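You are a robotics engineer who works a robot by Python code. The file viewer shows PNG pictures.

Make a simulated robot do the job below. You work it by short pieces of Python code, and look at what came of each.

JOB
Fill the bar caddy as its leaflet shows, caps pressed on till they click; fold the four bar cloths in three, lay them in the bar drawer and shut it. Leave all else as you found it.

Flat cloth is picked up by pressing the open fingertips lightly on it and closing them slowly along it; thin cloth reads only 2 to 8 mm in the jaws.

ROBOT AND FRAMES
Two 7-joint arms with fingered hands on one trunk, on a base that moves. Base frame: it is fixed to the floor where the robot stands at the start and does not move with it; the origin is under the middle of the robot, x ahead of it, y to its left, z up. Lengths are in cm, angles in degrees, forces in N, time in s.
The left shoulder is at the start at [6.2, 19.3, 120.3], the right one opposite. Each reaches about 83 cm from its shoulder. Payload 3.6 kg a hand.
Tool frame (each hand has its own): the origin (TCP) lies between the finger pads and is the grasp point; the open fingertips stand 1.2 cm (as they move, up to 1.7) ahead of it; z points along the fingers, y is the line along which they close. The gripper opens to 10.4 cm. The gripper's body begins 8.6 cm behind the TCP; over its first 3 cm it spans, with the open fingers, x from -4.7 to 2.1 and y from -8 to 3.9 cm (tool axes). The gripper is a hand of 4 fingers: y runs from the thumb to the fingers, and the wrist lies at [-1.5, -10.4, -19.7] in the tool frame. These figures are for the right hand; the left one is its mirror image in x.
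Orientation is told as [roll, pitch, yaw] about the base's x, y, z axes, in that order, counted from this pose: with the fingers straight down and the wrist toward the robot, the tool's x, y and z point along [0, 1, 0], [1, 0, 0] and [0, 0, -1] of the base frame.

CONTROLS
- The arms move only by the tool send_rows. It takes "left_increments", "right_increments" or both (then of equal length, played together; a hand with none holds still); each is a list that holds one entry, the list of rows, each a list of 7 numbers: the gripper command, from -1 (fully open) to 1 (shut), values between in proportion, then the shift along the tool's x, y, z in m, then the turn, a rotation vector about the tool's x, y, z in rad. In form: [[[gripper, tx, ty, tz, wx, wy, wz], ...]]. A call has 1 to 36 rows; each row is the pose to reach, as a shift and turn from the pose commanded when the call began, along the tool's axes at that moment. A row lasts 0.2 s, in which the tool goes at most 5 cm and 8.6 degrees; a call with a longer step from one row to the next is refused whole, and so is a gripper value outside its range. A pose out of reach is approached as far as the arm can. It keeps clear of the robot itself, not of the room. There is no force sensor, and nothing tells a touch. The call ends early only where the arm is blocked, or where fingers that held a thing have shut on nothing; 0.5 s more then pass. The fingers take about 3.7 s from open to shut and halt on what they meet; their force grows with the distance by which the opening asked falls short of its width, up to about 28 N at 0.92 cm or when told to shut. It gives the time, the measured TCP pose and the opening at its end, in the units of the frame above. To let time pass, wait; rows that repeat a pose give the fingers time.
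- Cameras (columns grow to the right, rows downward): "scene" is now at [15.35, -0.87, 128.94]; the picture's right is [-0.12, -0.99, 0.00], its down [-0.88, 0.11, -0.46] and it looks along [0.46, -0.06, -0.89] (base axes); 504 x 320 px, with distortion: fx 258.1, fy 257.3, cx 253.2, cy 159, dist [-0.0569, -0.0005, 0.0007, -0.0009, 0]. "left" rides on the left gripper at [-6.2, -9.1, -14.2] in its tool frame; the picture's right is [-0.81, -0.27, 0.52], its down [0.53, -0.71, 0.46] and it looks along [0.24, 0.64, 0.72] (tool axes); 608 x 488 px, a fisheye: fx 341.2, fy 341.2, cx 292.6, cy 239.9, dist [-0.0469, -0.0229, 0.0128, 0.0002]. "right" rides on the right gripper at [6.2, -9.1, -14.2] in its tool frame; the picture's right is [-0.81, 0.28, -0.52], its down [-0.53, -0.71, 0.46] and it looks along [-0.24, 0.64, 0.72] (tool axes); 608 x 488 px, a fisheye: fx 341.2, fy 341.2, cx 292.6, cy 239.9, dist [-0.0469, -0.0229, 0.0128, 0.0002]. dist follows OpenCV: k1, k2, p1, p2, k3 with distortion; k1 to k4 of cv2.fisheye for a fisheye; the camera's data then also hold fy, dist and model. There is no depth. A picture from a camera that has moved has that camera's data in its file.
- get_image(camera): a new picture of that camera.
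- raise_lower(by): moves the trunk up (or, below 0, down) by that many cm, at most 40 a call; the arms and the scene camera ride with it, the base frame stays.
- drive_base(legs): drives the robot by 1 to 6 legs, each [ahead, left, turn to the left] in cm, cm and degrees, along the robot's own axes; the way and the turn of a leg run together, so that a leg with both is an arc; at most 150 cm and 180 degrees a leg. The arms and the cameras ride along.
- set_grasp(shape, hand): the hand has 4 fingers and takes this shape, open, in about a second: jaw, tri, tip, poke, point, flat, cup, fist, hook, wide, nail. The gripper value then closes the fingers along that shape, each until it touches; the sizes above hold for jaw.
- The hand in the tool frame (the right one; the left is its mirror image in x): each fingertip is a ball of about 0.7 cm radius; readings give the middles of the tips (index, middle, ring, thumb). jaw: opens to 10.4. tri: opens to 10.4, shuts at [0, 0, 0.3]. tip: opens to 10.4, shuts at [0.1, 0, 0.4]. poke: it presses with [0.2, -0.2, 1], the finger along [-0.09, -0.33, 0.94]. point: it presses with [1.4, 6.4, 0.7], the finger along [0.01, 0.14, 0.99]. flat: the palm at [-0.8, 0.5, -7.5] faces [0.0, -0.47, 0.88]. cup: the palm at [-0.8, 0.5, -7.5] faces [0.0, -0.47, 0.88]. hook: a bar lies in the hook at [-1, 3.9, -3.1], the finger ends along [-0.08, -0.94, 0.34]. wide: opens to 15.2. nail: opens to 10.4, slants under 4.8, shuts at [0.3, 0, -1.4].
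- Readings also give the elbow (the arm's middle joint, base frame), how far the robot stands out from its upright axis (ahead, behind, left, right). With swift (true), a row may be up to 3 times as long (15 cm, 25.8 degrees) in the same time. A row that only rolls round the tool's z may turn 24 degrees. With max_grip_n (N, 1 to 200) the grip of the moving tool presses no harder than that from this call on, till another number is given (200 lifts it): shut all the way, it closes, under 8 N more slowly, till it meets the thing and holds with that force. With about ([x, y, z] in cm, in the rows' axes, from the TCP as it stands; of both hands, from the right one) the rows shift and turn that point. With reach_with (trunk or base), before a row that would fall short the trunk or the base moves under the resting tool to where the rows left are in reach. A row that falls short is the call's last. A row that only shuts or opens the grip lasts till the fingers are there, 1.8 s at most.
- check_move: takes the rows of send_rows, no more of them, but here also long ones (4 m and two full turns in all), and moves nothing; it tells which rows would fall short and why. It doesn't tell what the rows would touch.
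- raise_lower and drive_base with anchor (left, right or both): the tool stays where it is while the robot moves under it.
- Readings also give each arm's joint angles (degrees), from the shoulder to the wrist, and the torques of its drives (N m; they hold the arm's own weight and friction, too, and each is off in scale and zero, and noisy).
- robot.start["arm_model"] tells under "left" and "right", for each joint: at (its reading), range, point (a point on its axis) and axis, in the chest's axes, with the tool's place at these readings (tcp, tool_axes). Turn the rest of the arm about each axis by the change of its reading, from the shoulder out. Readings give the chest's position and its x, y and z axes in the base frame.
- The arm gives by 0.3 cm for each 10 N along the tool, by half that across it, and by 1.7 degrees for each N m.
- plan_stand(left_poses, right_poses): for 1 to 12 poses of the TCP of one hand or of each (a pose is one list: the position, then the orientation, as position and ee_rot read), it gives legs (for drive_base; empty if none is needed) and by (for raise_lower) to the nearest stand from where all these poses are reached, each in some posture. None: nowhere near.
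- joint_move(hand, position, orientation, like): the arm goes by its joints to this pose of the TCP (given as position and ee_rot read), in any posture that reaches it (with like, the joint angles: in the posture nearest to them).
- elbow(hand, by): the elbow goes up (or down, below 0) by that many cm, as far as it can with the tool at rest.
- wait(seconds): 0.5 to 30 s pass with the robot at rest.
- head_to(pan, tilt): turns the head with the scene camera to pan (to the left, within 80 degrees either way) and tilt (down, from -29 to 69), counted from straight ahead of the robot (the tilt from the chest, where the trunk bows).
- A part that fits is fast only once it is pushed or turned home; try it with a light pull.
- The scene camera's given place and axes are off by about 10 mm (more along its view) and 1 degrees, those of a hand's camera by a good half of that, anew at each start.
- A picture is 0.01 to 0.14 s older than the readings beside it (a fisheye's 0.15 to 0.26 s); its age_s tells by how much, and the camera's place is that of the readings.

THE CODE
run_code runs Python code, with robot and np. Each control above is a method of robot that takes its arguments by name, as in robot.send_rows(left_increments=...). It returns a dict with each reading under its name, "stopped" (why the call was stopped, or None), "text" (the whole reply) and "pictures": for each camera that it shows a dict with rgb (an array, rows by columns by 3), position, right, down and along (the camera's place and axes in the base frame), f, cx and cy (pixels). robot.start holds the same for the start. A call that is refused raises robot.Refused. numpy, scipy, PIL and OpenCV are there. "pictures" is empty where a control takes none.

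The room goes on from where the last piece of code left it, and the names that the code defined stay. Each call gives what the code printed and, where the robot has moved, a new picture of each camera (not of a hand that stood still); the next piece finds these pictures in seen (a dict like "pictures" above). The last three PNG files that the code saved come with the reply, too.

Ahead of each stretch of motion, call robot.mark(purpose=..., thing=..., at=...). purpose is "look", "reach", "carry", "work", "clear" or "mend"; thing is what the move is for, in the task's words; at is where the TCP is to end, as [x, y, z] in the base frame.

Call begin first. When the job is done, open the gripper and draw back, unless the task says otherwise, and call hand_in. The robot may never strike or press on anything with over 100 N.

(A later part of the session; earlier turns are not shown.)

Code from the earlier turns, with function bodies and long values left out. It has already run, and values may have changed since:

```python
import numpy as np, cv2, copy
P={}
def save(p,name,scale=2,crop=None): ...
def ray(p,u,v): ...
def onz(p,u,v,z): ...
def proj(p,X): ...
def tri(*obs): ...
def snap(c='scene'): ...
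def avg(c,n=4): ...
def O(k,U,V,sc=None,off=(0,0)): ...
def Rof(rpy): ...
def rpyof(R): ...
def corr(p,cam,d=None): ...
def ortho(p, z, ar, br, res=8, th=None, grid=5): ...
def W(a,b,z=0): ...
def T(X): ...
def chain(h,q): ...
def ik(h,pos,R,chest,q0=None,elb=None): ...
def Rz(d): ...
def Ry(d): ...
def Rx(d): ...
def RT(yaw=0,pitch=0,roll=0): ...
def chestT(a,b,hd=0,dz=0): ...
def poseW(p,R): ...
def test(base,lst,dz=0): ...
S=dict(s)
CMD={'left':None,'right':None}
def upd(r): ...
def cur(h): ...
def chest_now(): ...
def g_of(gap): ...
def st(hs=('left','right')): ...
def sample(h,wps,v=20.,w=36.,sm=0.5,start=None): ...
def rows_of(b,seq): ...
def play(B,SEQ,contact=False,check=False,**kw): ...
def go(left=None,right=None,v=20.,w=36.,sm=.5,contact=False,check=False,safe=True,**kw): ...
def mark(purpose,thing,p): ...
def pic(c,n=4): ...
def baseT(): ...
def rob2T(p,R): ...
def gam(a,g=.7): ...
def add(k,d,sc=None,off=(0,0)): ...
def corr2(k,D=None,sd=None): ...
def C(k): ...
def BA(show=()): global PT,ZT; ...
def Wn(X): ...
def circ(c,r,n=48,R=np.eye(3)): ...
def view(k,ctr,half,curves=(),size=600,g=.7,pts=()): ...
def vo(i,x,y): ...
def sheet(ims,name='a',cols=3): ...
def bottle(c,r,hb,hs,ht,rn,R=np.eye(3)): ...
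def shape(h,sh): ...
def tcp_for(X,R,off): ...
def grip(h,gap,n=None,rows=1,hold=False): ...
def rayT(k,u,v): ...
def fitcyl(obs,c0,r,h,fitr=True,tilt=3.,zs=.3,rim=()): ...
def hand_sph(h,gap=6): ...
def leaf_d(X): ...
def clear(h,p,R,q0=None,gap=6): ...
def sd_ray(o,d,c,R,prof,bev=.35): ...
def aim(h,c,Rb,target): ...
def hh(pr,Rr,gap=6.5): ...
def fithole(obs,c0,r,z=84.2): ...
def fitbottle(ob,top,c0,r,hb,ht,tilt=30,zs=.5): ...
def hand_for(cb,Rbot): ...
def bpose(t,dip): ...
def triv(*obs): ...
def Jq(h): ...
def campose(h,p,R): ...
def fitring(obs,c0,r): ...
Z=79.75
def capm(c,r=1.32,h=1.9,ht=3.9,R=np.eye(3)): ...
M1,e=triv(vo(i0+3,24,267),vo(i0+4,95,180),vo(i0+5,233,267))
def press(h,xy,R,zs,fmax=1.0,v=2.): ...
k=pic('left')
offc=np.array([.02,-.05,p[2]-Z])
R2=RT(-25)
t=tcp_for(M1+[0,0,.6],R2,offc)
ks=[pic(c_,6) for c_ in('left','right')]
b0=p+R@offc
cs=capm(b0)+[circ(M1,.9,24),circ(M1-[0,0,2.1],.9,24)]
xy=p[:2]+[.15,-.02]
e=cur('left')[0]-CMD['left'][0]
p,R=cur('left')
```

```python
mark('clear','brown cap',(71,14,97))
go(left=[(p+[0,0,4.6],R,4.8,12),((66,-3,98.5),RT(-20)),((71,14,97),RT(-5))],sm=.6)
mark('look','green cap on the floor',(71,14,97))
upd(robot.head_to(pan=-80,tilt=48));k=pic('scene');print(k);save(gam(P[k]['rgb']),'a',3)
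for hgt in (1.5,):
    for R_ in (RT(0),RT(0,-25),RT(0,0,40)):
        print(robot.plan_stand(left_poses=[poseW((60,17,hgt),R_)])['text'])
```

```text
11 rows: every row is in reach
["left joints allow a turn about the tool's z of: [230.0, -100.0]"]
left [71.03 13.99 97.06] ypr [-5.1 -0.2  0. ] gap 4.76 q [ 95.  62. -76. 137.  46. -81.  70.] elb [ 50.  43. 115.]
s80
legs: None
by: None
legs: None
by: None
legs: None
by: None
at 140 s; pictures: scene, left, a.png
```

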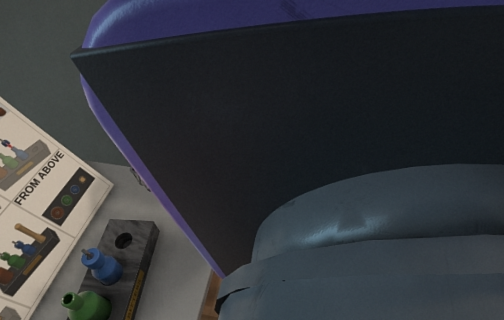

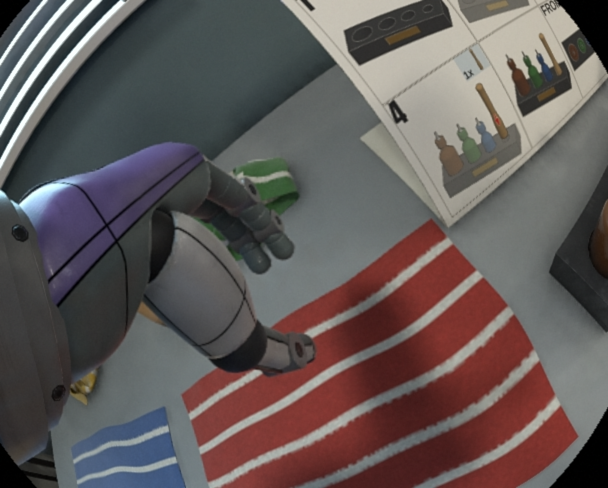

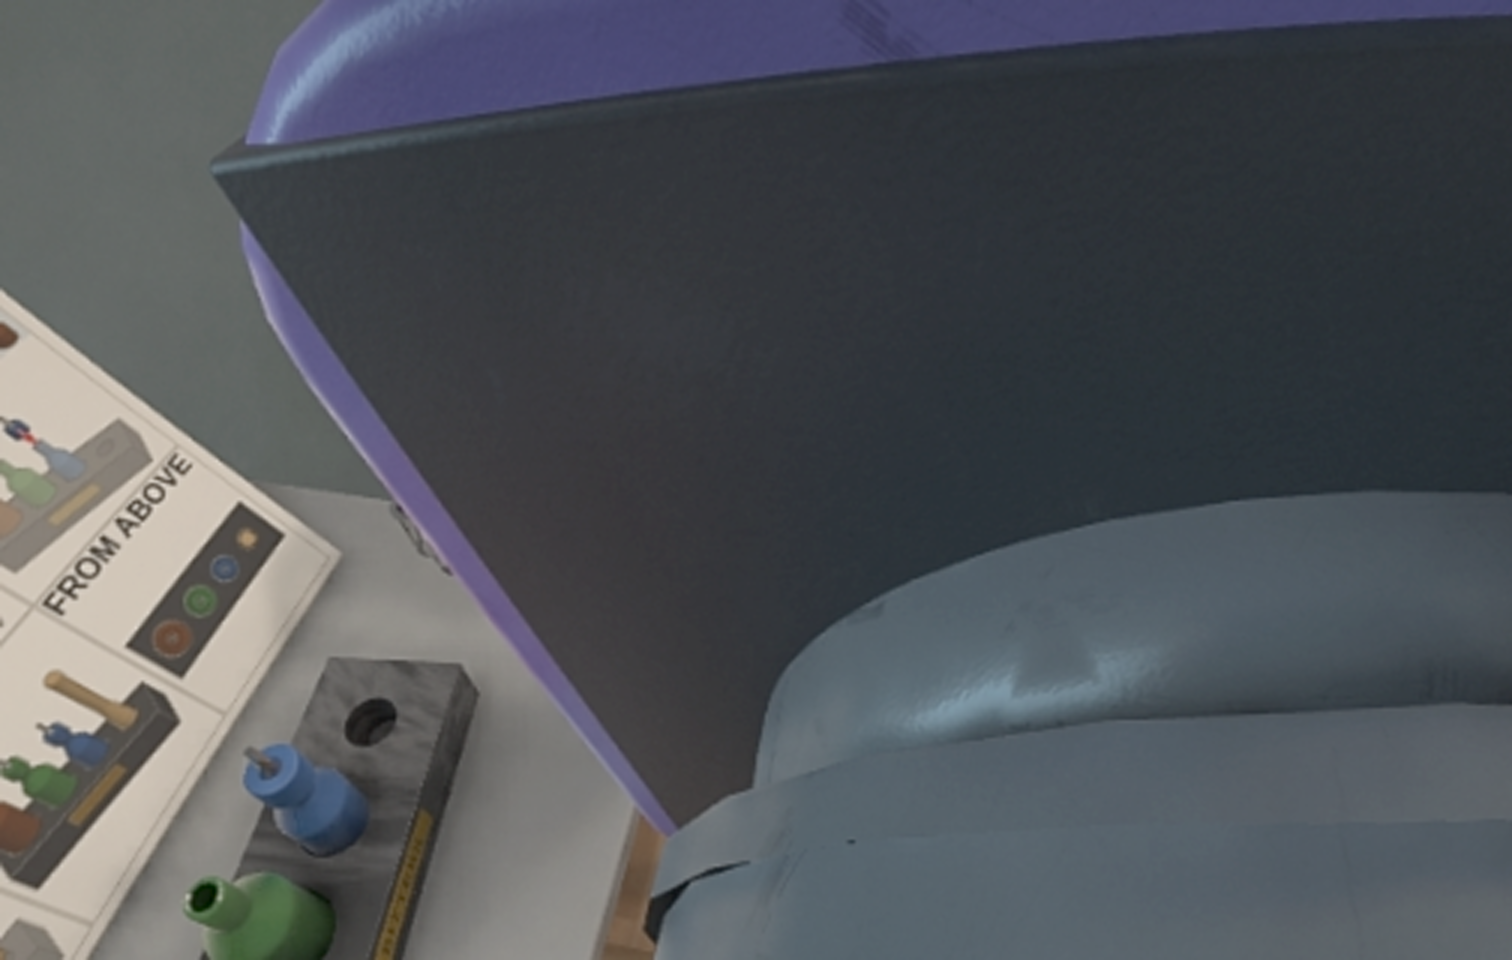

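```python
for hgt in (1.5,5,10,20):
    for nm,R_ in (('down',RT(0)),('p20',RT(0,20)),('p35',RT(0,35)),('p50',RT(0,50))):
        t_=robot.plan_stand(left_poses=[poseW((50,22,hgt),R_)])['text'];print(hgt,nm,t_.replace('\n',' '))
p,R=cur('left')
for tgt,R_ in (((50,22,1.5),RT(0,20)),((55,22,1.5),RT(0)),((45,30,1.5),RT(0,28))):
    print(robot.check_move(left_increments=[rows_of((p,R),[(np.array(tgt,float),R_,-1)])])['text'])
```

```text
1.5 down legs: None by: None
1.5 p20 legs: [] by: -40.0
1.5 p35 legs: [] by: -40.0
1.5 p50 legs: None by: None
5 down legs: [] by: -40.0
5 p20 legs: [] by: -40.0
5 p35 legs: [] by: -40.0
5 p50 legs: [] by: -40.0
10 down legs: [] by: -40.0
10 p20 legs: [] by: -40.0
10 p35 legs: [] by: -40.0
10 p50 legs: [] by: -40.0
20 down legs: [] by: -40.0
20 p20 legs: [] by: -30.0
20 p35 legs: [] by: -40.0
20 p50 legs: [] by: -40.0
left hand would fall short: row 1 (row 1: the arm is stretched; short by 41.6 cm and 8.0 degrees; the last pose is in reach with the trunk moved by -40.0 cm; with reach_with the robot looks for a place from which the rows are in reach)
left fingertips at the last pose, as now bent (base frame): [[57.0, -0.6, 0.1], [57.7, 1.1, 0.1], [56.9, 3.1, 7.0], [52.0, 2.5, 2.3]]
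left hand would fall short: row 1 (row 1: joint 7 at its end (1 is at the shoulder); short by 42.4 cm and 2.0 degrees; the last pose is in reach with the trunk moved by -40.0 cm; with reach_with the robot looks for a place from which the rows are in reach)
left fingertips at the last pose, as now bent (base frame): [[61.9, -2.6, 1.1], [62.6, -1.0, 1.1], [59.7, 2.0, 7.1], [56.6, 0.6, 1.2]]
left hand would fall short: row 1 (row 1: the arm is stretched; short by 41.9 cm and 12.0 degrees; the last pose is in reach with the trunk moved by -40.0 cm; with reach_with the robot looks for a place from which the rows are in reach)
left fingertips at the last pose, as now bent (base frame): [[55.2, 8.8, -0.3], [56.0, 10.5, -0.3], [56.1, 12.1, 6.8], [50.6, 11.7, 2.7]]
at 140 s; pictures: scene
```

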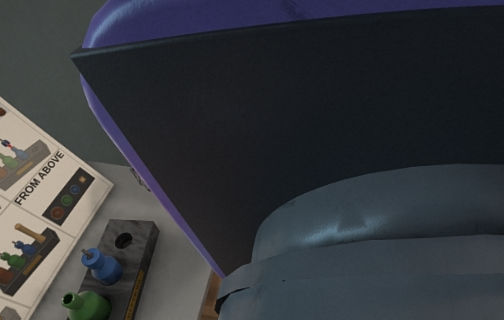

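```python
im=[view(k_,(97,481),14,[],500,g=.8) for k_ in('r72','r74')];
kk=pic('right',10);im.append(view(kk,(97,481),14,[],500,g=.8));sheet(im,'a')
def floor(k): return ortho(C(k),0,(-90,130),(-190,70),res=3,grid=20)
sheet([floor('l52'),floor('l36'),floor(kk),floor('2')],'b',cols=2)
```

```text
at 140 s; pictures: a.png, b.png
```

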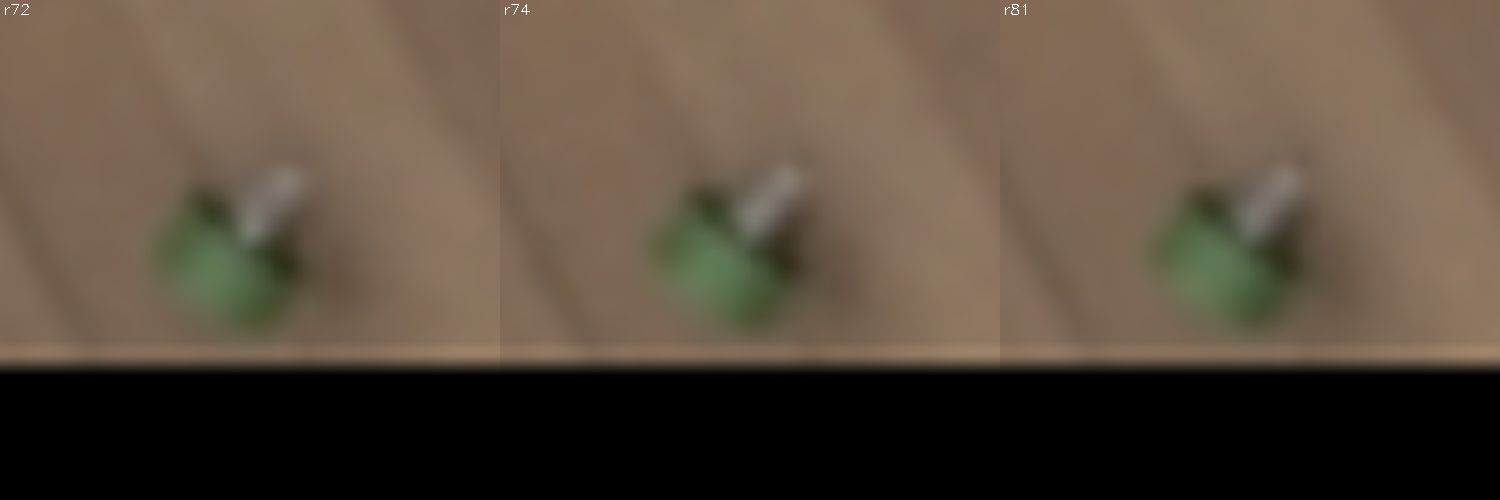

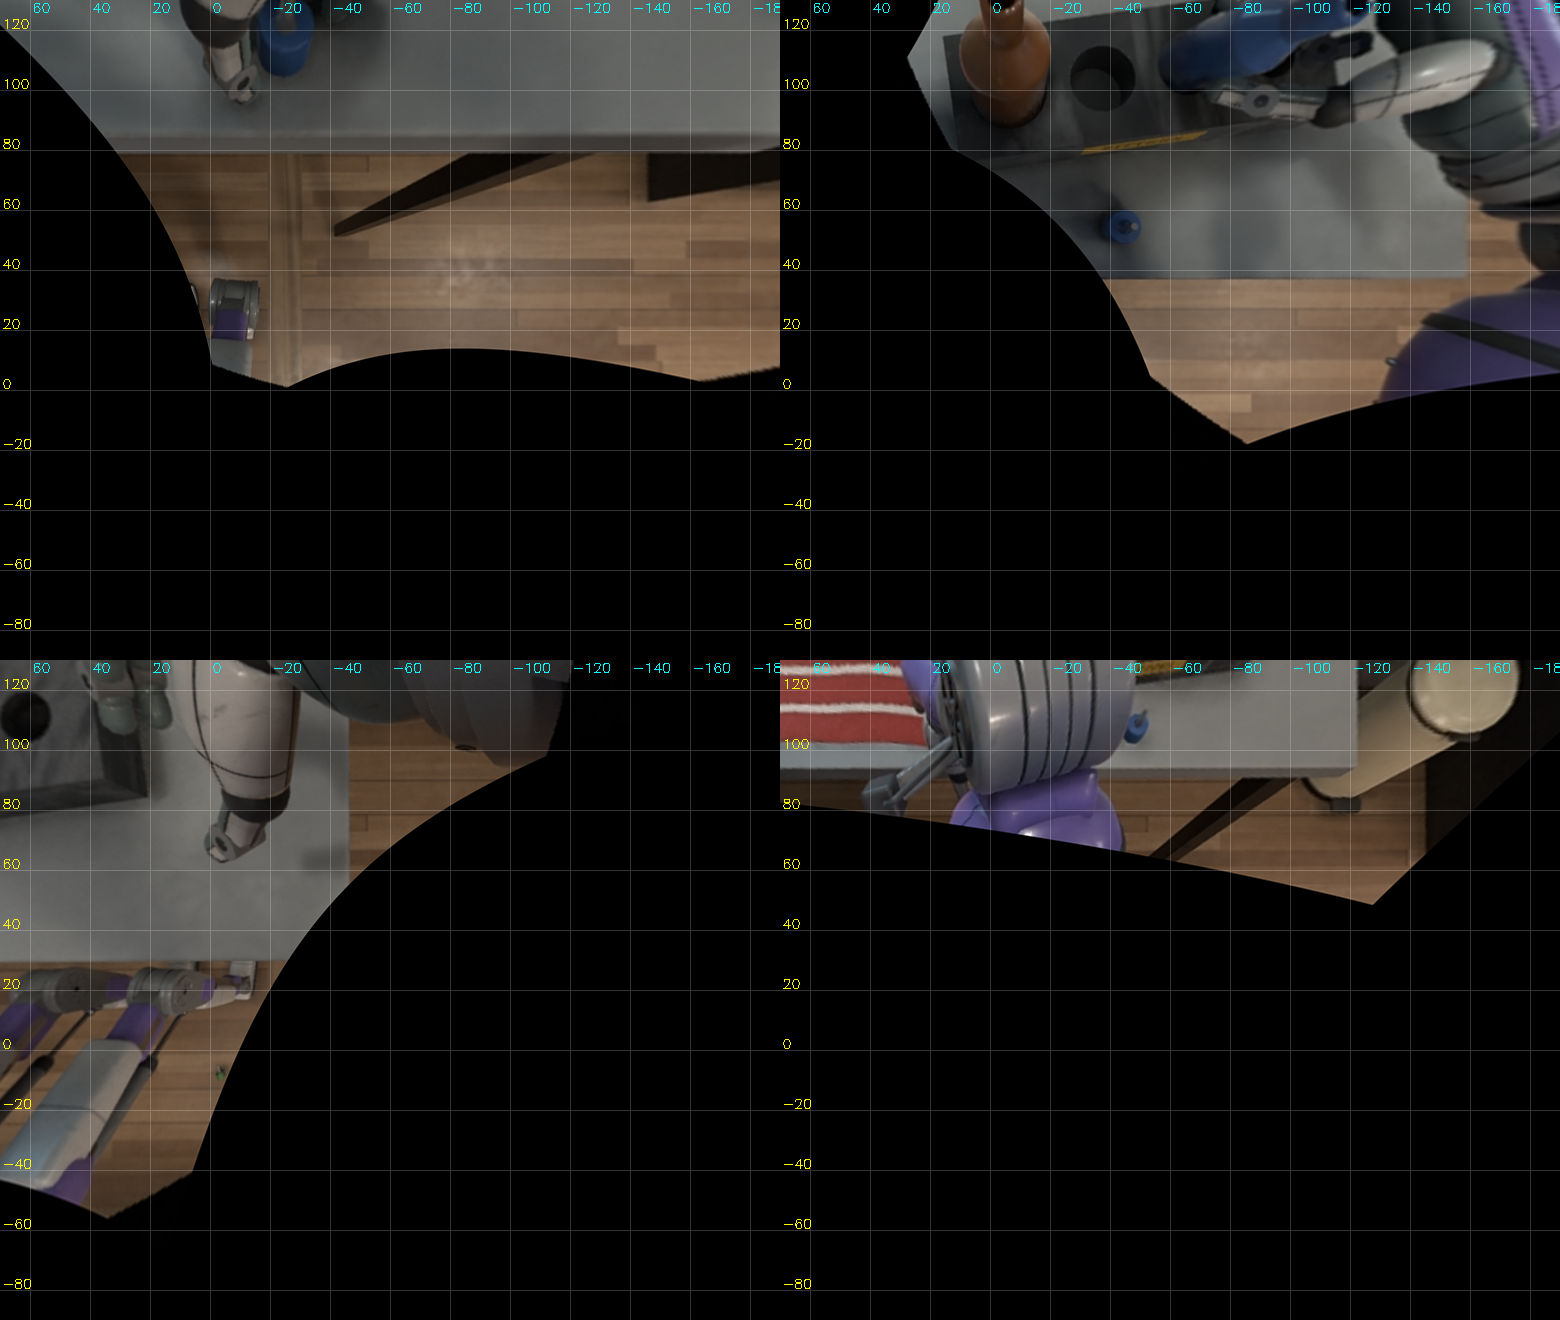

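```python
def onzT(o,z):
    a,d=rayT(*o);return a+d*(z-a[2])/d[2]
A=onzT(vo(-1,226,268),1.3);B_=onzT(vo(-1,288,180),1.3);print(A,B_,np.degrees(np.arctan2(*(B_-A)[1::-1])),np.linalg.norm(B_-A))
def quick(h,tgt,R_):
    p,R=cur(h);t=robot.check_move(**{h+'_increments':[rows_of((p,R),[(np.array(tgt,float),R_,-1)])]})['text'].split('\n')[0]
    import re
    m=re.search(r'trunk moved by (-?[\d.]+)',t);return m.group(1) if m else ('ok' if 'every' in t else 'no')
(ba,bb),hd=baseT()
for x,y in[(15,28),(23,25),(23,32),(30,22),(36,18)]:
    print(x,y,[(yw,ro,quick('left',(ba+x,bb+y,1.6),RT(yw,0,ro))) for yw in(0,-70) for ro in(-25,0,25)])
```

```text
[-7.42 -4.11  1.3 ] [-4.78 -3.14  1.3 ] 20.111478224864708 2.8057913514633053
15 28 [(0, -25, 'no'), (0, 0, '-40.0'), (0, 25, 'no'), (-70, -25, 'no'), (-70, 0, 'no'), (-70, 25, 'no')]
23 25 [(0, -25, 'no'), (0, 0, '-40.0'), (0, 25, 'no'), (-70, -25, 'no'), (-70, 0, 'no'), (-70, 25, 'no')]
23 32 [(0, -25, 'no'), (0, 0, '-40.0'), (0, 25, '-40.0'), (-70, -25, 'no'), (-70, 0, 'no'), (-70, 25, 'no')]
30 22 [(0, -25, 'no'), (0, 0, '-40.0'), (0, 25, 'no'), (-70, -25, 'no'), (-70, 0, 'no'), (-70, 25, 'no')]
36 18 [(0, -25, 'no'), (0, 0, '-40.0'), (0, 25, 'no'), (-70, -25, 'no'), (-70, 0, 'no'), (-70, 25, 'no')]
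at 140 s; pictures: scene
```

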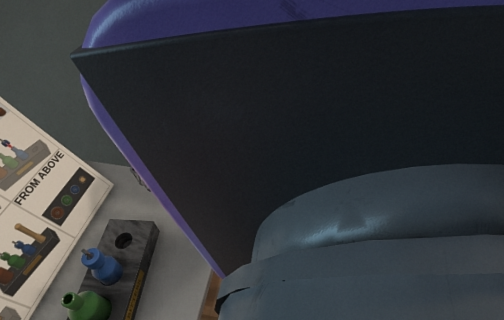

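```python
for yw in(45,65):
  for ro in(20,30,40):
    print(yw,ro,[(x,y) for x in(8,16,24,32) for y in(26,32,38,44) if quick('left',(ba+x,bb+y,1.6),RT(yw,0,ro))!='no'])
```

```text
45 20 [(8, 32), (16, 32), (16, 38), (24, 32), (24, 38), (32, 26), (32, 32)]
45 30 [(16, 38)]
45 40 []
65 20 [(8, 32), (8, 38), (16, 32), (16, 38), (16, 44), (24, 32), (24, 38)]
65 30 [(16, 32)]
65 40 []
at 140 s; pictures: scene
```

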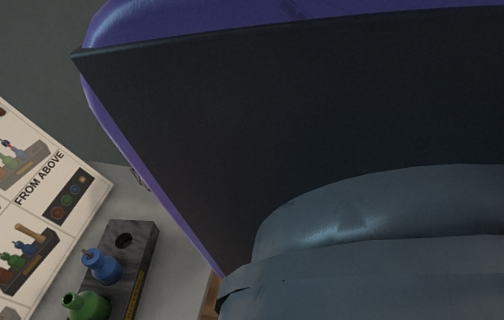

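```python
mark('mend','green cap',(-7.4,-4.1,1.6))
go(left=[((72,16,102),RT(0))],right=[((50,-42,90),RT(32,0,30))])
r=upd(robot.drive_base(legs=[[-4,-30,0],[-26.5,-2.5,35]]));print(baseT(),S['stands out']);st()
upd(robot.head_to(pan=45,tilt=69));k=pic('scene');print(k);save(gam(P[k]['rgb']),'a',3)
```

```text
6 rows: every row is in reach
["left joints allow a turn about the tool's z of: [230.0, -100.0]", "right joints allow a turn about the tool's z of: [240.0, -140.0]"]
left [ 72.03  16.   101.99] ypr [-0.2 -0.3 -0.1] gap 4.76 q [101.  63. -71. 135.  55. -86.  70.] elb [ 50.  44. 117.]
right [ 50.   -41.97  89.98] ypr [32.1  0.  30. ] gap 5.9 q [-12.  42.  51. 106. 102. -97. -36.] elb [ 22. -44. 102.]
(array([ -1.04, -41.69]), np.float64(35.18010153053507)) [52.0, 26.0, 52.0, 61.0]
left [ 25.33  -1.41 102.03] ypr [35.1 -0.3 -0.1] gap 4.76 q [101.  63. -71. 135.  55. -86.  70.] elb [ -9.   8. 117.]
right [ 40.81 -61.44  90.01] ypr [67.4  0.  30. ] gap 5.9 q [-12.  42.  51. 106. 102. -97. -36.] elb [ 19. -79. 102.]
s82
at 150 s; pictures: scene, right, left, a.png
```

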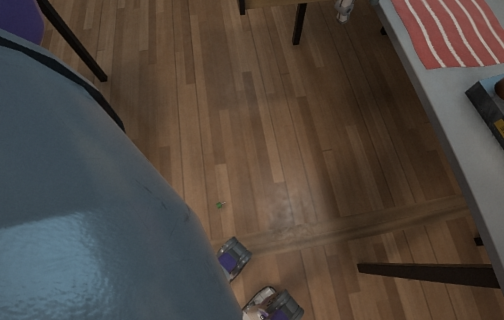

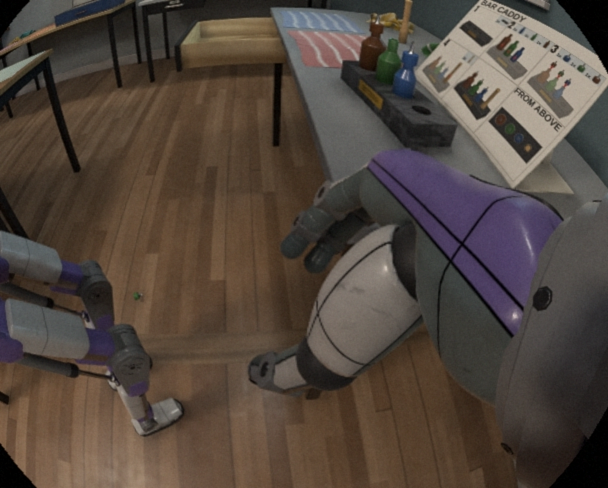

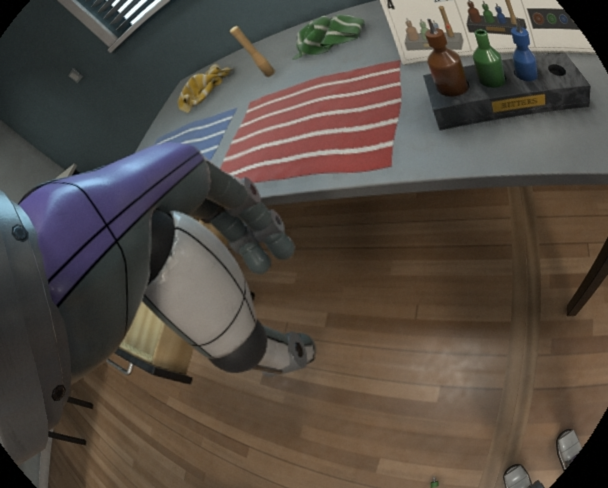

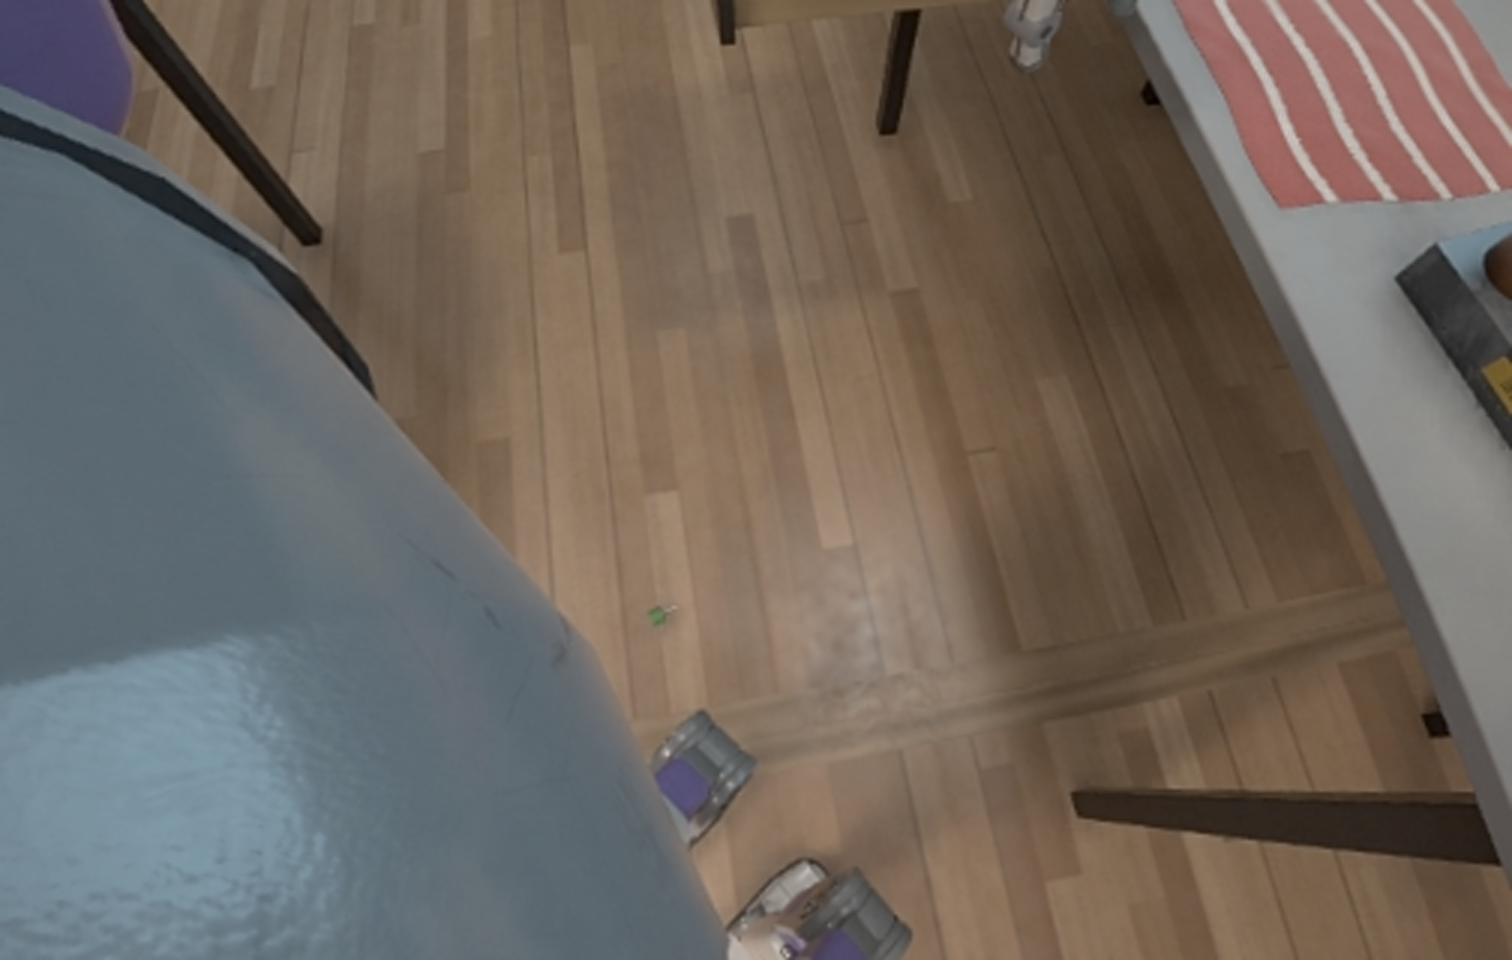

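```python
kr=pic('right',4)
print('leg',T(onz(*O(C('s82'),313,240),0)),T(onz(C(kr),76,170,0)),T(onz(C(kr),5,402,0)))
print('cap',T(onz(*O(C('s82'),657,615),1.3)),T(onz(*O(C('s82'),676,606),1.3)),T(onz(C(kr),136,296,1.3)))
save(gam(P[kr]['rgb']),'a',4,(0,0,260,488))
print(S['trunk travel left (down, up)'],chest_now()[0])
```

```text
leg [-69.21  84.87  -0.  ] [-70.77  85.95   0.  ] [-66.58 -55.08   0.  ]
cap [-7.63 -3.67  1.3 ] [-4.4 -2.7  1.3] [-7.63 -3.95  1.3 ]
[-43.4, 10.2] [  2.56 -39.55 121.12]
at 150 s; pictures: a.png
```

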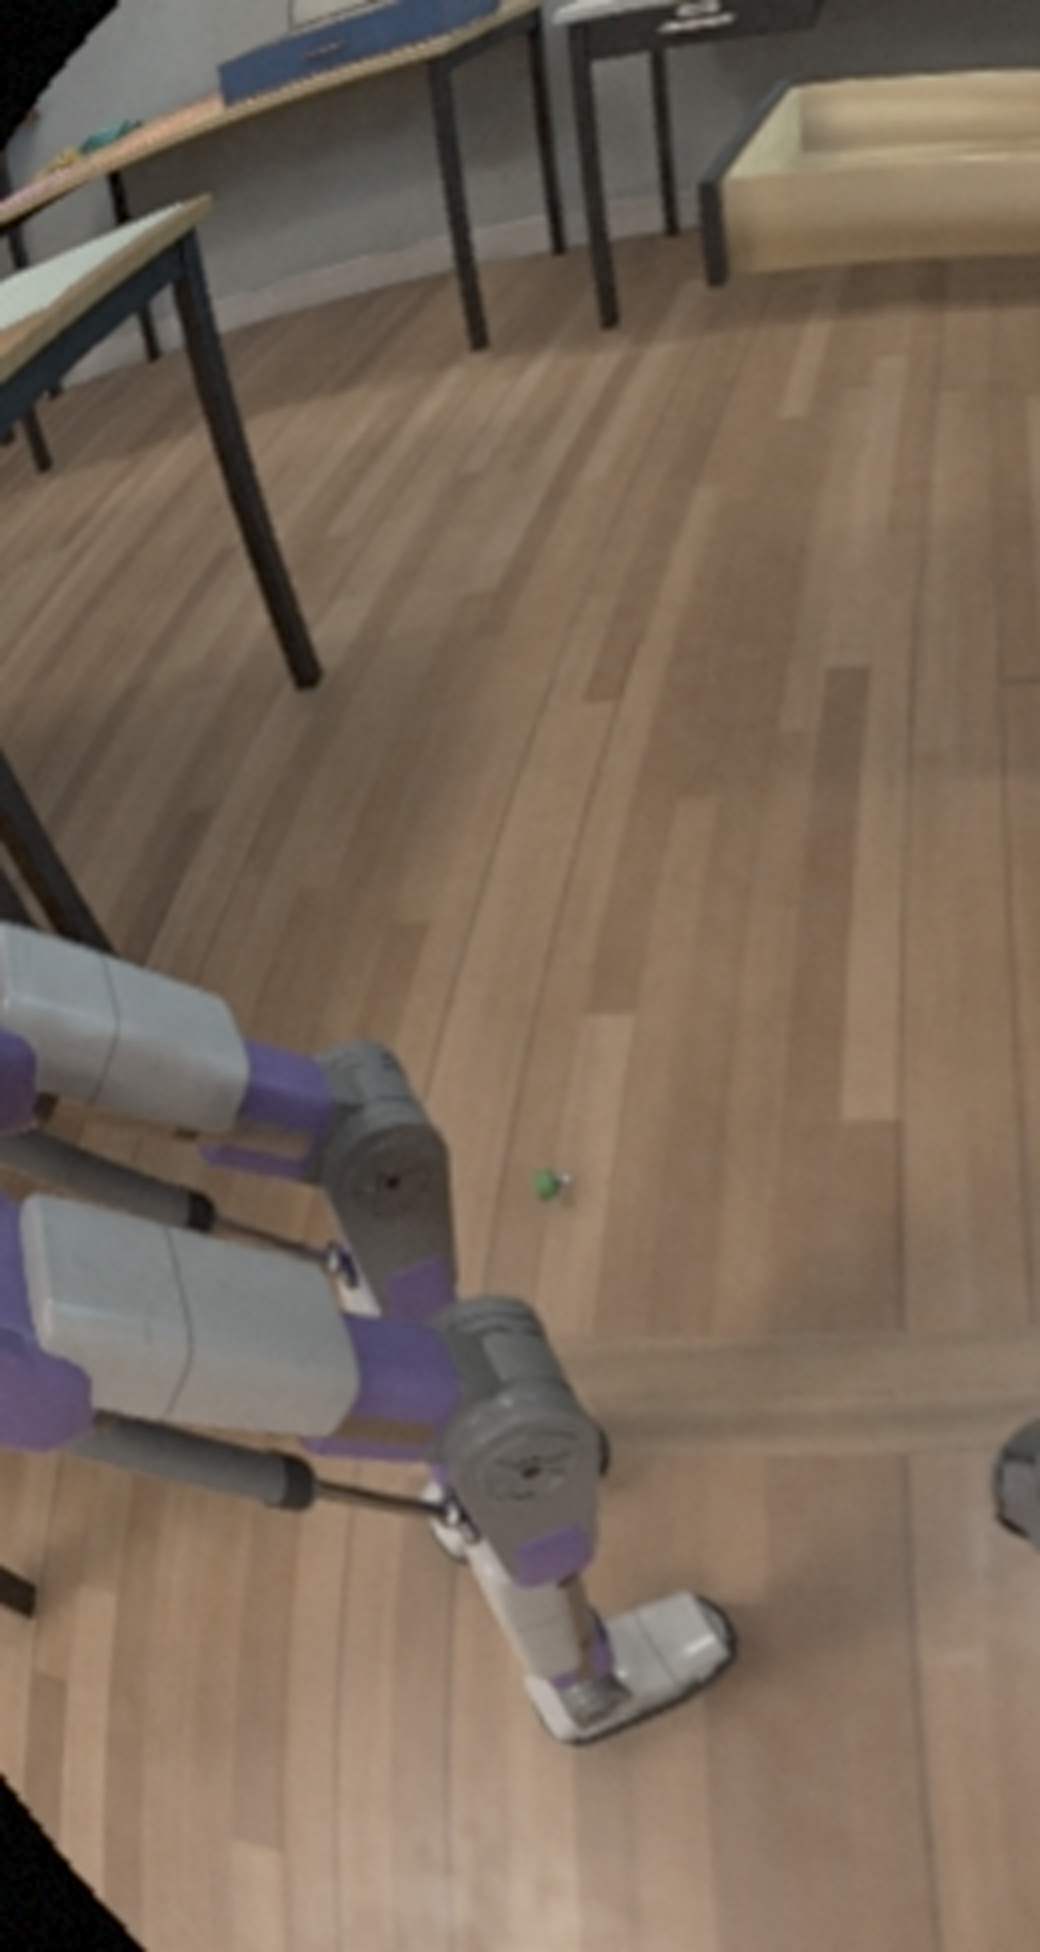

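```python
Rf=RT(108,0,33)
way=[((22,5,85),RT(60,0,10)),((5,3,66),RT(95,0,25)),((-7.6,-3.8,58),Rf)]
go(left=way,check=True)
B,seq=sample('left',way);q=S['left_joint angles']
for x in seq[::3]:
    q,e,pts=ik('left',x[0],x[1],chest_now(),q);print(x[0],round(e,1),q.round(0),pts[3].round(0))
```

```text
18 rows: every row is in reach
[ 25.17  -1.07 101.17] 0.0 [100.  63. -71. 135.  53. -87.  71.] [ -9.   8. 117.]
[23.41  2.3  92.19] 0.0 [ 90.  61. -80. 130.  37. -90.  82.] [ -8.   8. 113.]
[19.33  4.64 82.1 ] 0.0 [ 80.  56. -86. 120.  25. -94.  95.] [ -8.   7. 109.]
[11.58  3.77 73.36] 0.0 [ 70.  53. -90. 111.  23. -99. 109.] [ -8.   5. 105.]
[ 3.52  2.02 65.27] 0.0 [ 59.  49. -91.  98.  25. -98. 121.] [ -9.   2. 101.]
[-5.16 -2.49 59.55] 0.0 [ 49.  46. -92.  89.  27. -94. 130.] [-11.  -1.  98.]
at 150 s; pictures: scene
```

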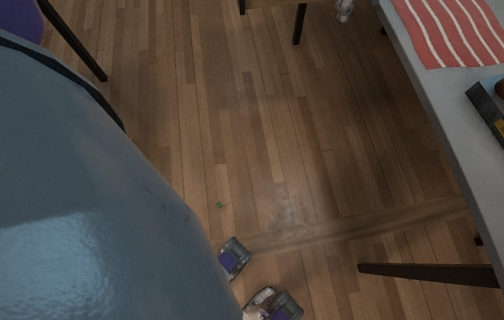

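```python
shape('left','tip')
go(left=[(way[0][0],way[0][1],7),(way[1][0],way[1][1],5),(way[2][0],way[2][1],5)])
upd(robot.raise_lower(by=-40));print(S['trunk travel left (down, up)'],S['stands out'])
upd(robot.raise_lower(by=S['trunk travel left (down, up)'][0]));print(S['trunk travel left (down, up)'],S['stands out'],chest_now());st()
print(S['left_fingertips'])
ks=[pic(c_,6) for c_ in('left','scene','right')]
sheet([view(k_,(-7.6,-3.8,1.3),h_,[],500,pts=[(-7.6,-3.8,1.3)]) for k_,h_ in zip(ks,(60,40,40))])
```

```text
[[-0.12, 5.79, 0.29], [0.89, -0.42, -4.29], [2.52, -0.66, -5.54], [-0.15, -5.86, 0.24]]
20 rows: every row is in reach
["left joints allow a turn about the tool's z of: [110.0, -90.0]"]
left [-7.62 -3.88 58.01] ypr [108.2   0.2  32.9] gap 5.03 q [ 46.  45. -91.  86.  28. -93. 132.] elb [-12.  -2.  98.]
[-3.4, 50.2] [41.0, 29.0, 45.0, 61.0]
[0.0, 53.6] [42.0, 29.0, 40.0, 61.0] (array([ 11.1 , -33.54,  78.83]), array([[ 0.55, -0.58,  0.6 ],
       [ 0.39,  0.82,  0.42],
       [-0.74,  0.  ,  0.68]]))
left [-7.6  -3.9  14.61] ypr [108.1   0.1  32.9] gap 5.04 q [ 12.  14.  -9.  92. -33. -85.  87.] elb [-15. -20.  51.]
right [ 40.85 -61.42  46.62] ypr [67.6  0.3 30.3] gap 5.9 q [ -9.  34.  62. 111. 108. -96. -47.] elb [ 18. -76.  63.]
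[[-0.11, 3.2, 0.39], [0.87, -0.46, -4.78], [2.51, -0.67, -5.47], [-0.02, -3.44, 0.27]]
at 162 s; pictures: scene, right, left, a.png
```

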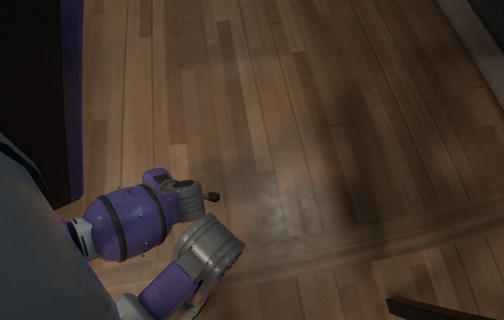

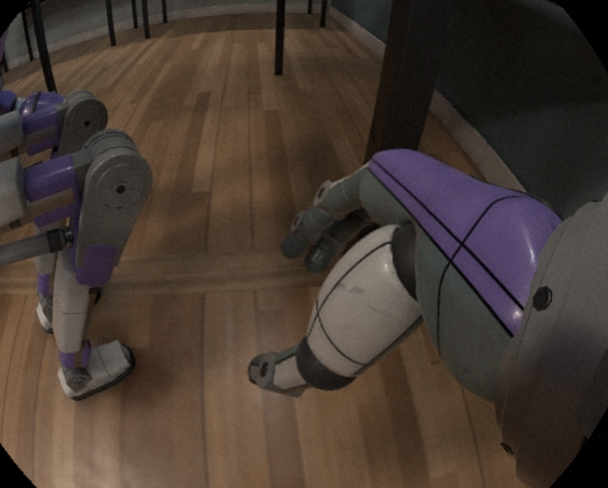

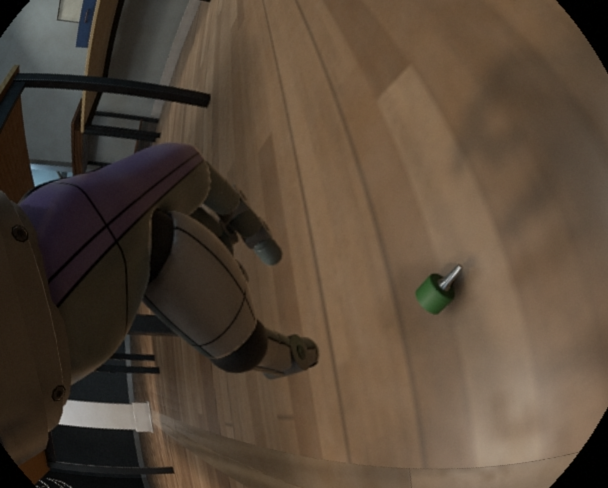

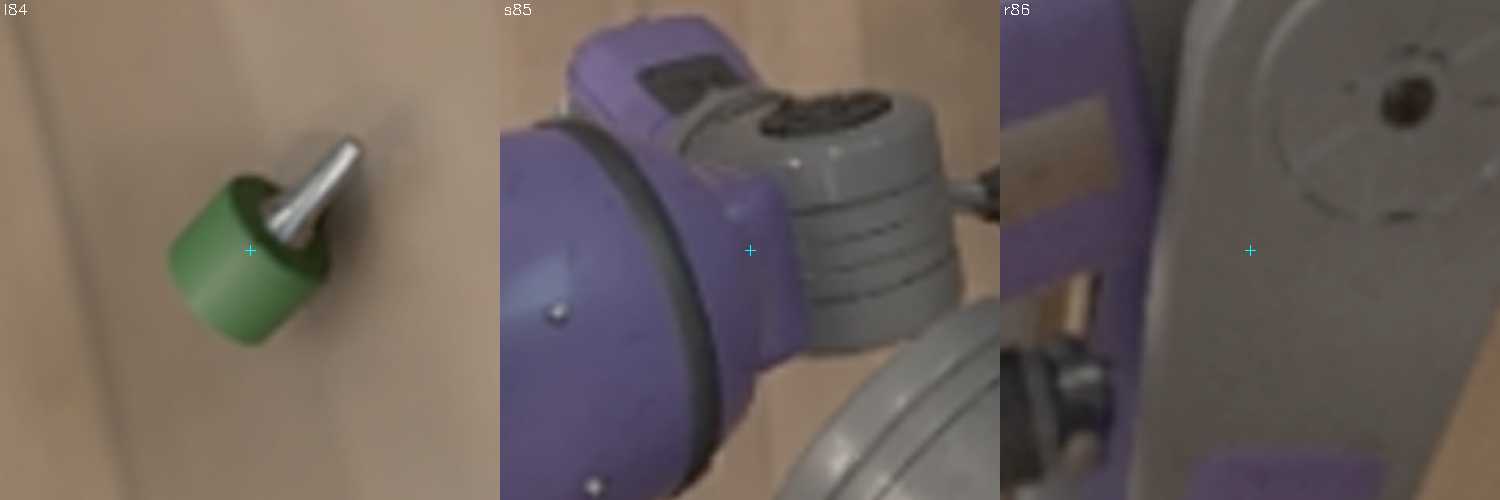

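```python
A=onzT(vo(-3,250,261),1.32);B_=onzT(vo(-3,351,146),1.32);az=np.degrees(np.arctan2(*(B_-A)[1::-1]));print(A,az,np.linalg.norm(B_-A))
def lying(A,az):
    R=Rz(az)@Ry(90);return A-R@[0,0,.95],R
for ro in(45,40,35):
    Rf=RT(az+90,0,ro);g=tcp_for(A,Rf,(-.1,0,.3))
    if go(left=[(g+[0,0,3],Rf),(g,Rf)],check=True):break
print(ro,g)
go(left=[(g+[0,0,3.2],Rf,4.6)],v=12,sm=.6)
k=pic('left',6);cb,Rc_=lying(A,az)
sheet([view(k,A,60,capm(cb,R=Rc_),750),view(ks[0],A,40,capm(cb,R=Rc_),750)],cols=2)
```

```text
[-7.65 -4.    1.32] 21.0063680430693 3.0757832309756763
6 rows: left hand would fall short: row 5, 6 (row 5: the arm is stretched; short by 0.5 cm and 0.0 degrees; no clear posture reaches the last pose from here; with reach_with the robot looks for a place from which the rows are in reach)
6 rows: every row is in reach
40 [-7.54 -3.96  1.61]
8 rows: every row is in reach
["left joints allow a turn about the tool's z of: [100.0, -20.0]"]
left [-7.62 -3.86  4.81] ypr [110.8  -0.2  40.1] gap 4.72 q [ 35.   9. -15.  47. -33. -74.  98.] elb [ -5. -16.  47.]
at 164 s; pictures: scene, left, a.png
```

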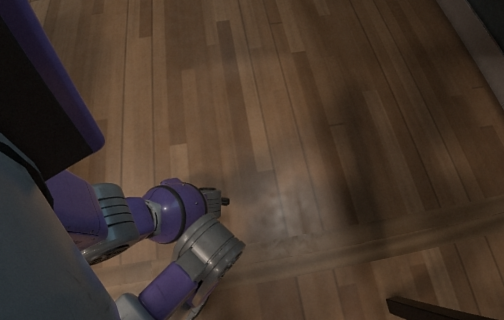

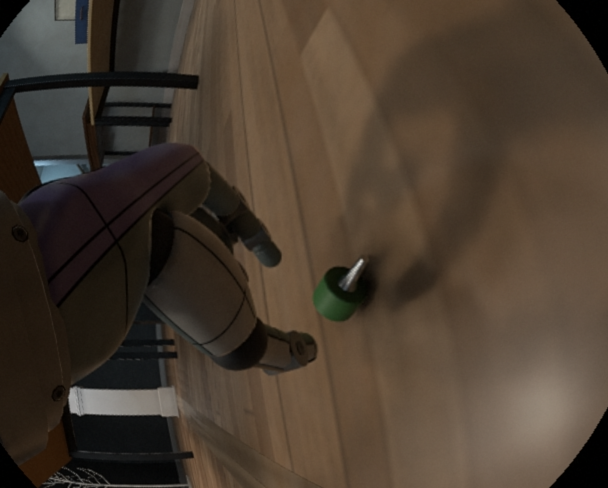

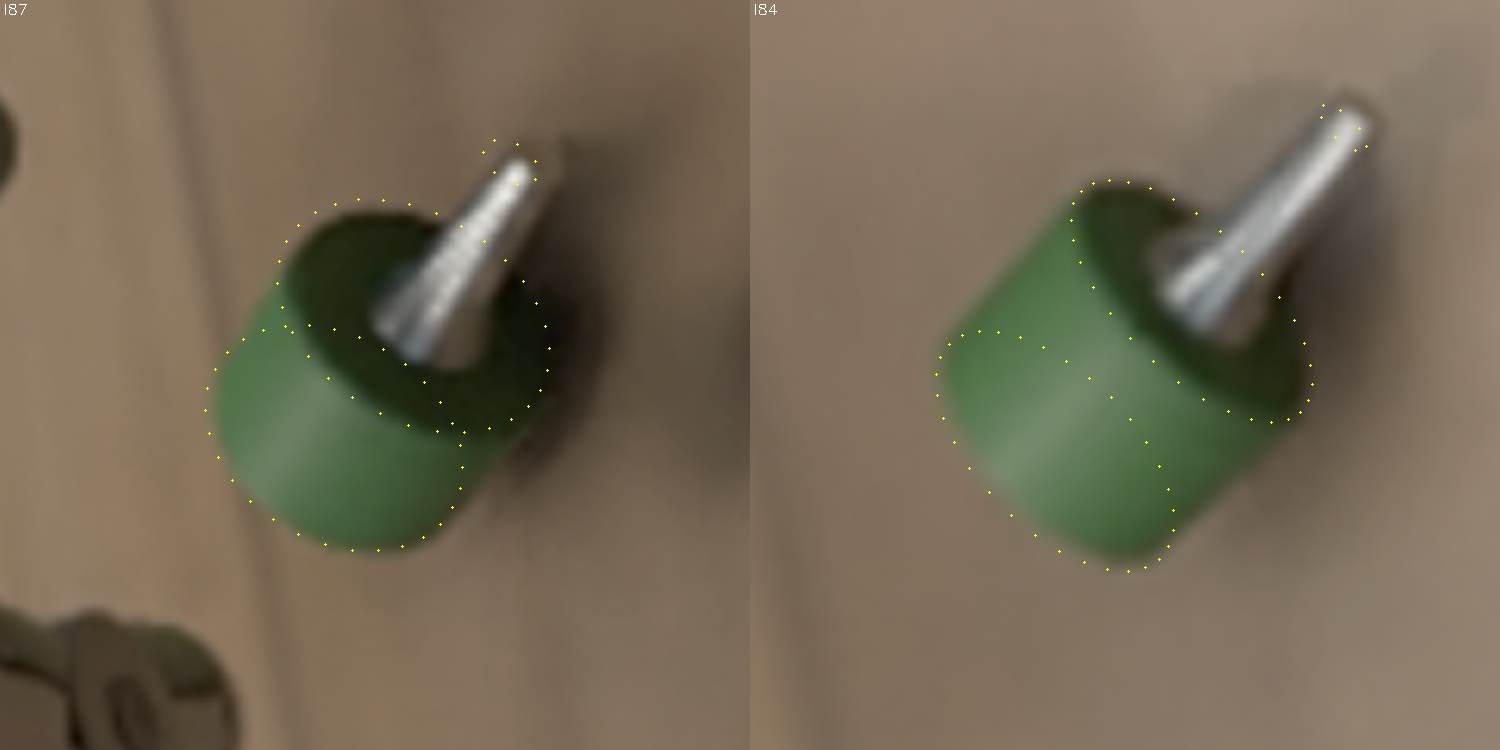

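```python
A2,e=triv(vo(-1,1126-750,377),vo(-2,384,380));print(A2,e)
g=tcp_for([A[0]+.03,A[1]-.02,1.27],Rf,(-.08,-.12,.33))
go(left=[(g+[0,0,.6],Rf,4.0,6),(g,Rf,3.8,2)],sm=.4)
k0=pic('left',4)
grip('left',0,7)
k=pic('left',6)
sheet([view(k0,A,75,capm(cb,R=Rc_),750),view(k,A,75,capm(cb,R=Rc_),750)],cols=2)
```

```text
[-7.75 -4.01  1.17] [0.02, 0.02]
6 rows: every row is in reach
["left joints allow a turn about the tool's z of: [0.0, 0.0]"]
left [-7.49 -3.88  1.78] ypr [111.2  -0.1  40. ] gap 3.77 q [ 52.   4. -17.  10. -38. -58. 111.] elb [  4. -13.  46.]
left gap 1.91 [[-0.08, 1.68, 0.39], [0.93, -0.39, -5.43], [2.5, -0.62, -6.26], [-0.04, -1.88, 0.37]]
at 167 s; pictures: scene, left, a.png
```

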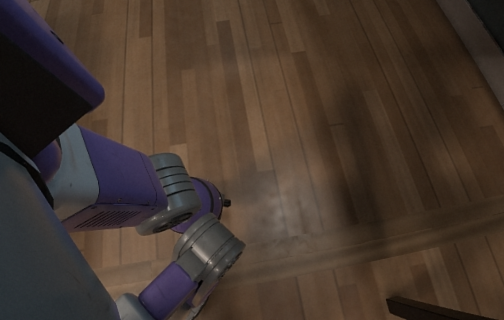

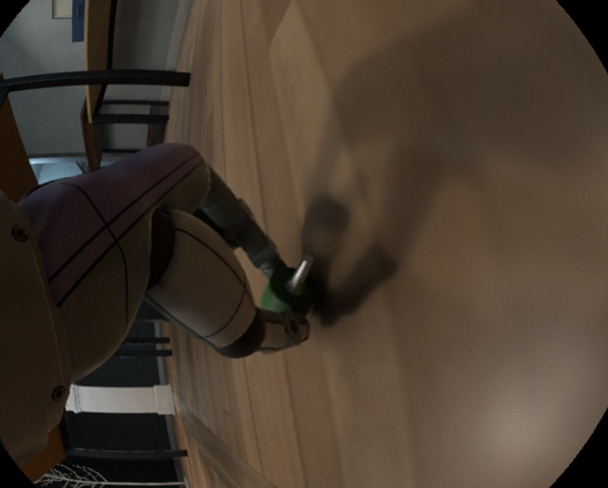

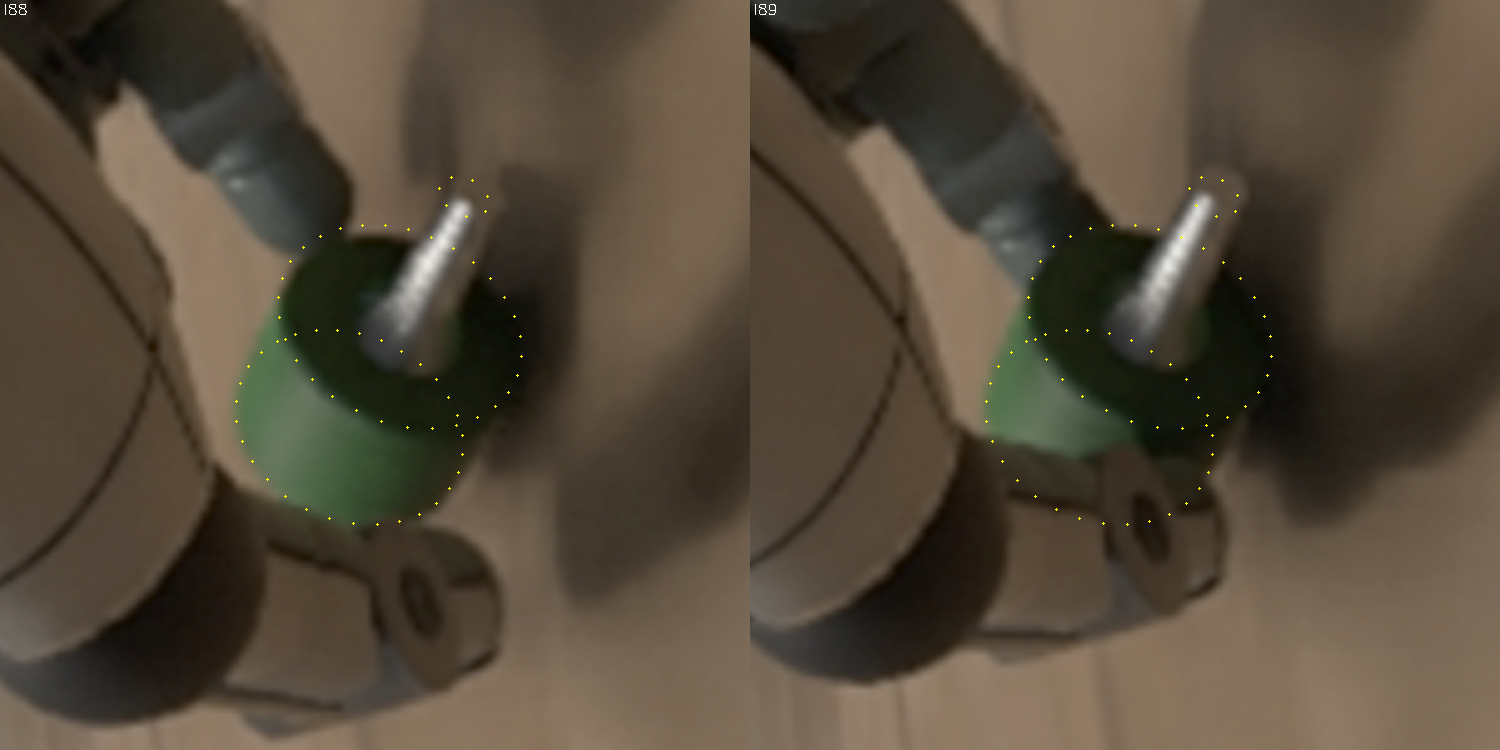

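```python
grip('left',3.3)
Rf=RT(az+90,0,36);g=tcp_for([A[0]+.03,A[1]+.0,1.2],Rf,(-.06,-.1,.38))
go(left=[(g,Rf,None,1)],w=10,sm=.4)
grip('left',0,7)
k=pic('left',6);p,R=cur('left');print([p+R@np.array(S['left_fingertips'][i]) for i in(0,3)])
sheet([view(k,A,75,capm(cb-[0,0,.1],R=Rc_),750)],cols=2)
```

```text
left gap 3.34 [[-0.05, 2.4, 0.39], [0.85, -0.45, -4.71], [2.52, -0.64, -5.61], [0.04, -2.52, 0.28]]
5 rows: every row is in reach
["left joints allow a turn about the tool's z of: [90.0, 0.0]"]
left [-7.52 -3.88  1.38] ypr [110.8   0.2  36.2] gap 3.33 q [ 44.   6. -16.  26. -36. -61. 108.] elb [  0. -14.  46.]
left gap 2.28 [[0.03, 1.84, 0.42], [0.78, -0.41, -5.23], [2.51, -0.69, -6.11], [0.0, -1.77, 0.32]]
[array([-8.43, -2.25,  1.04]), array([-7.07, -5.59,  1.12])]
at 171 s; pictures: scene, left, a.png
```

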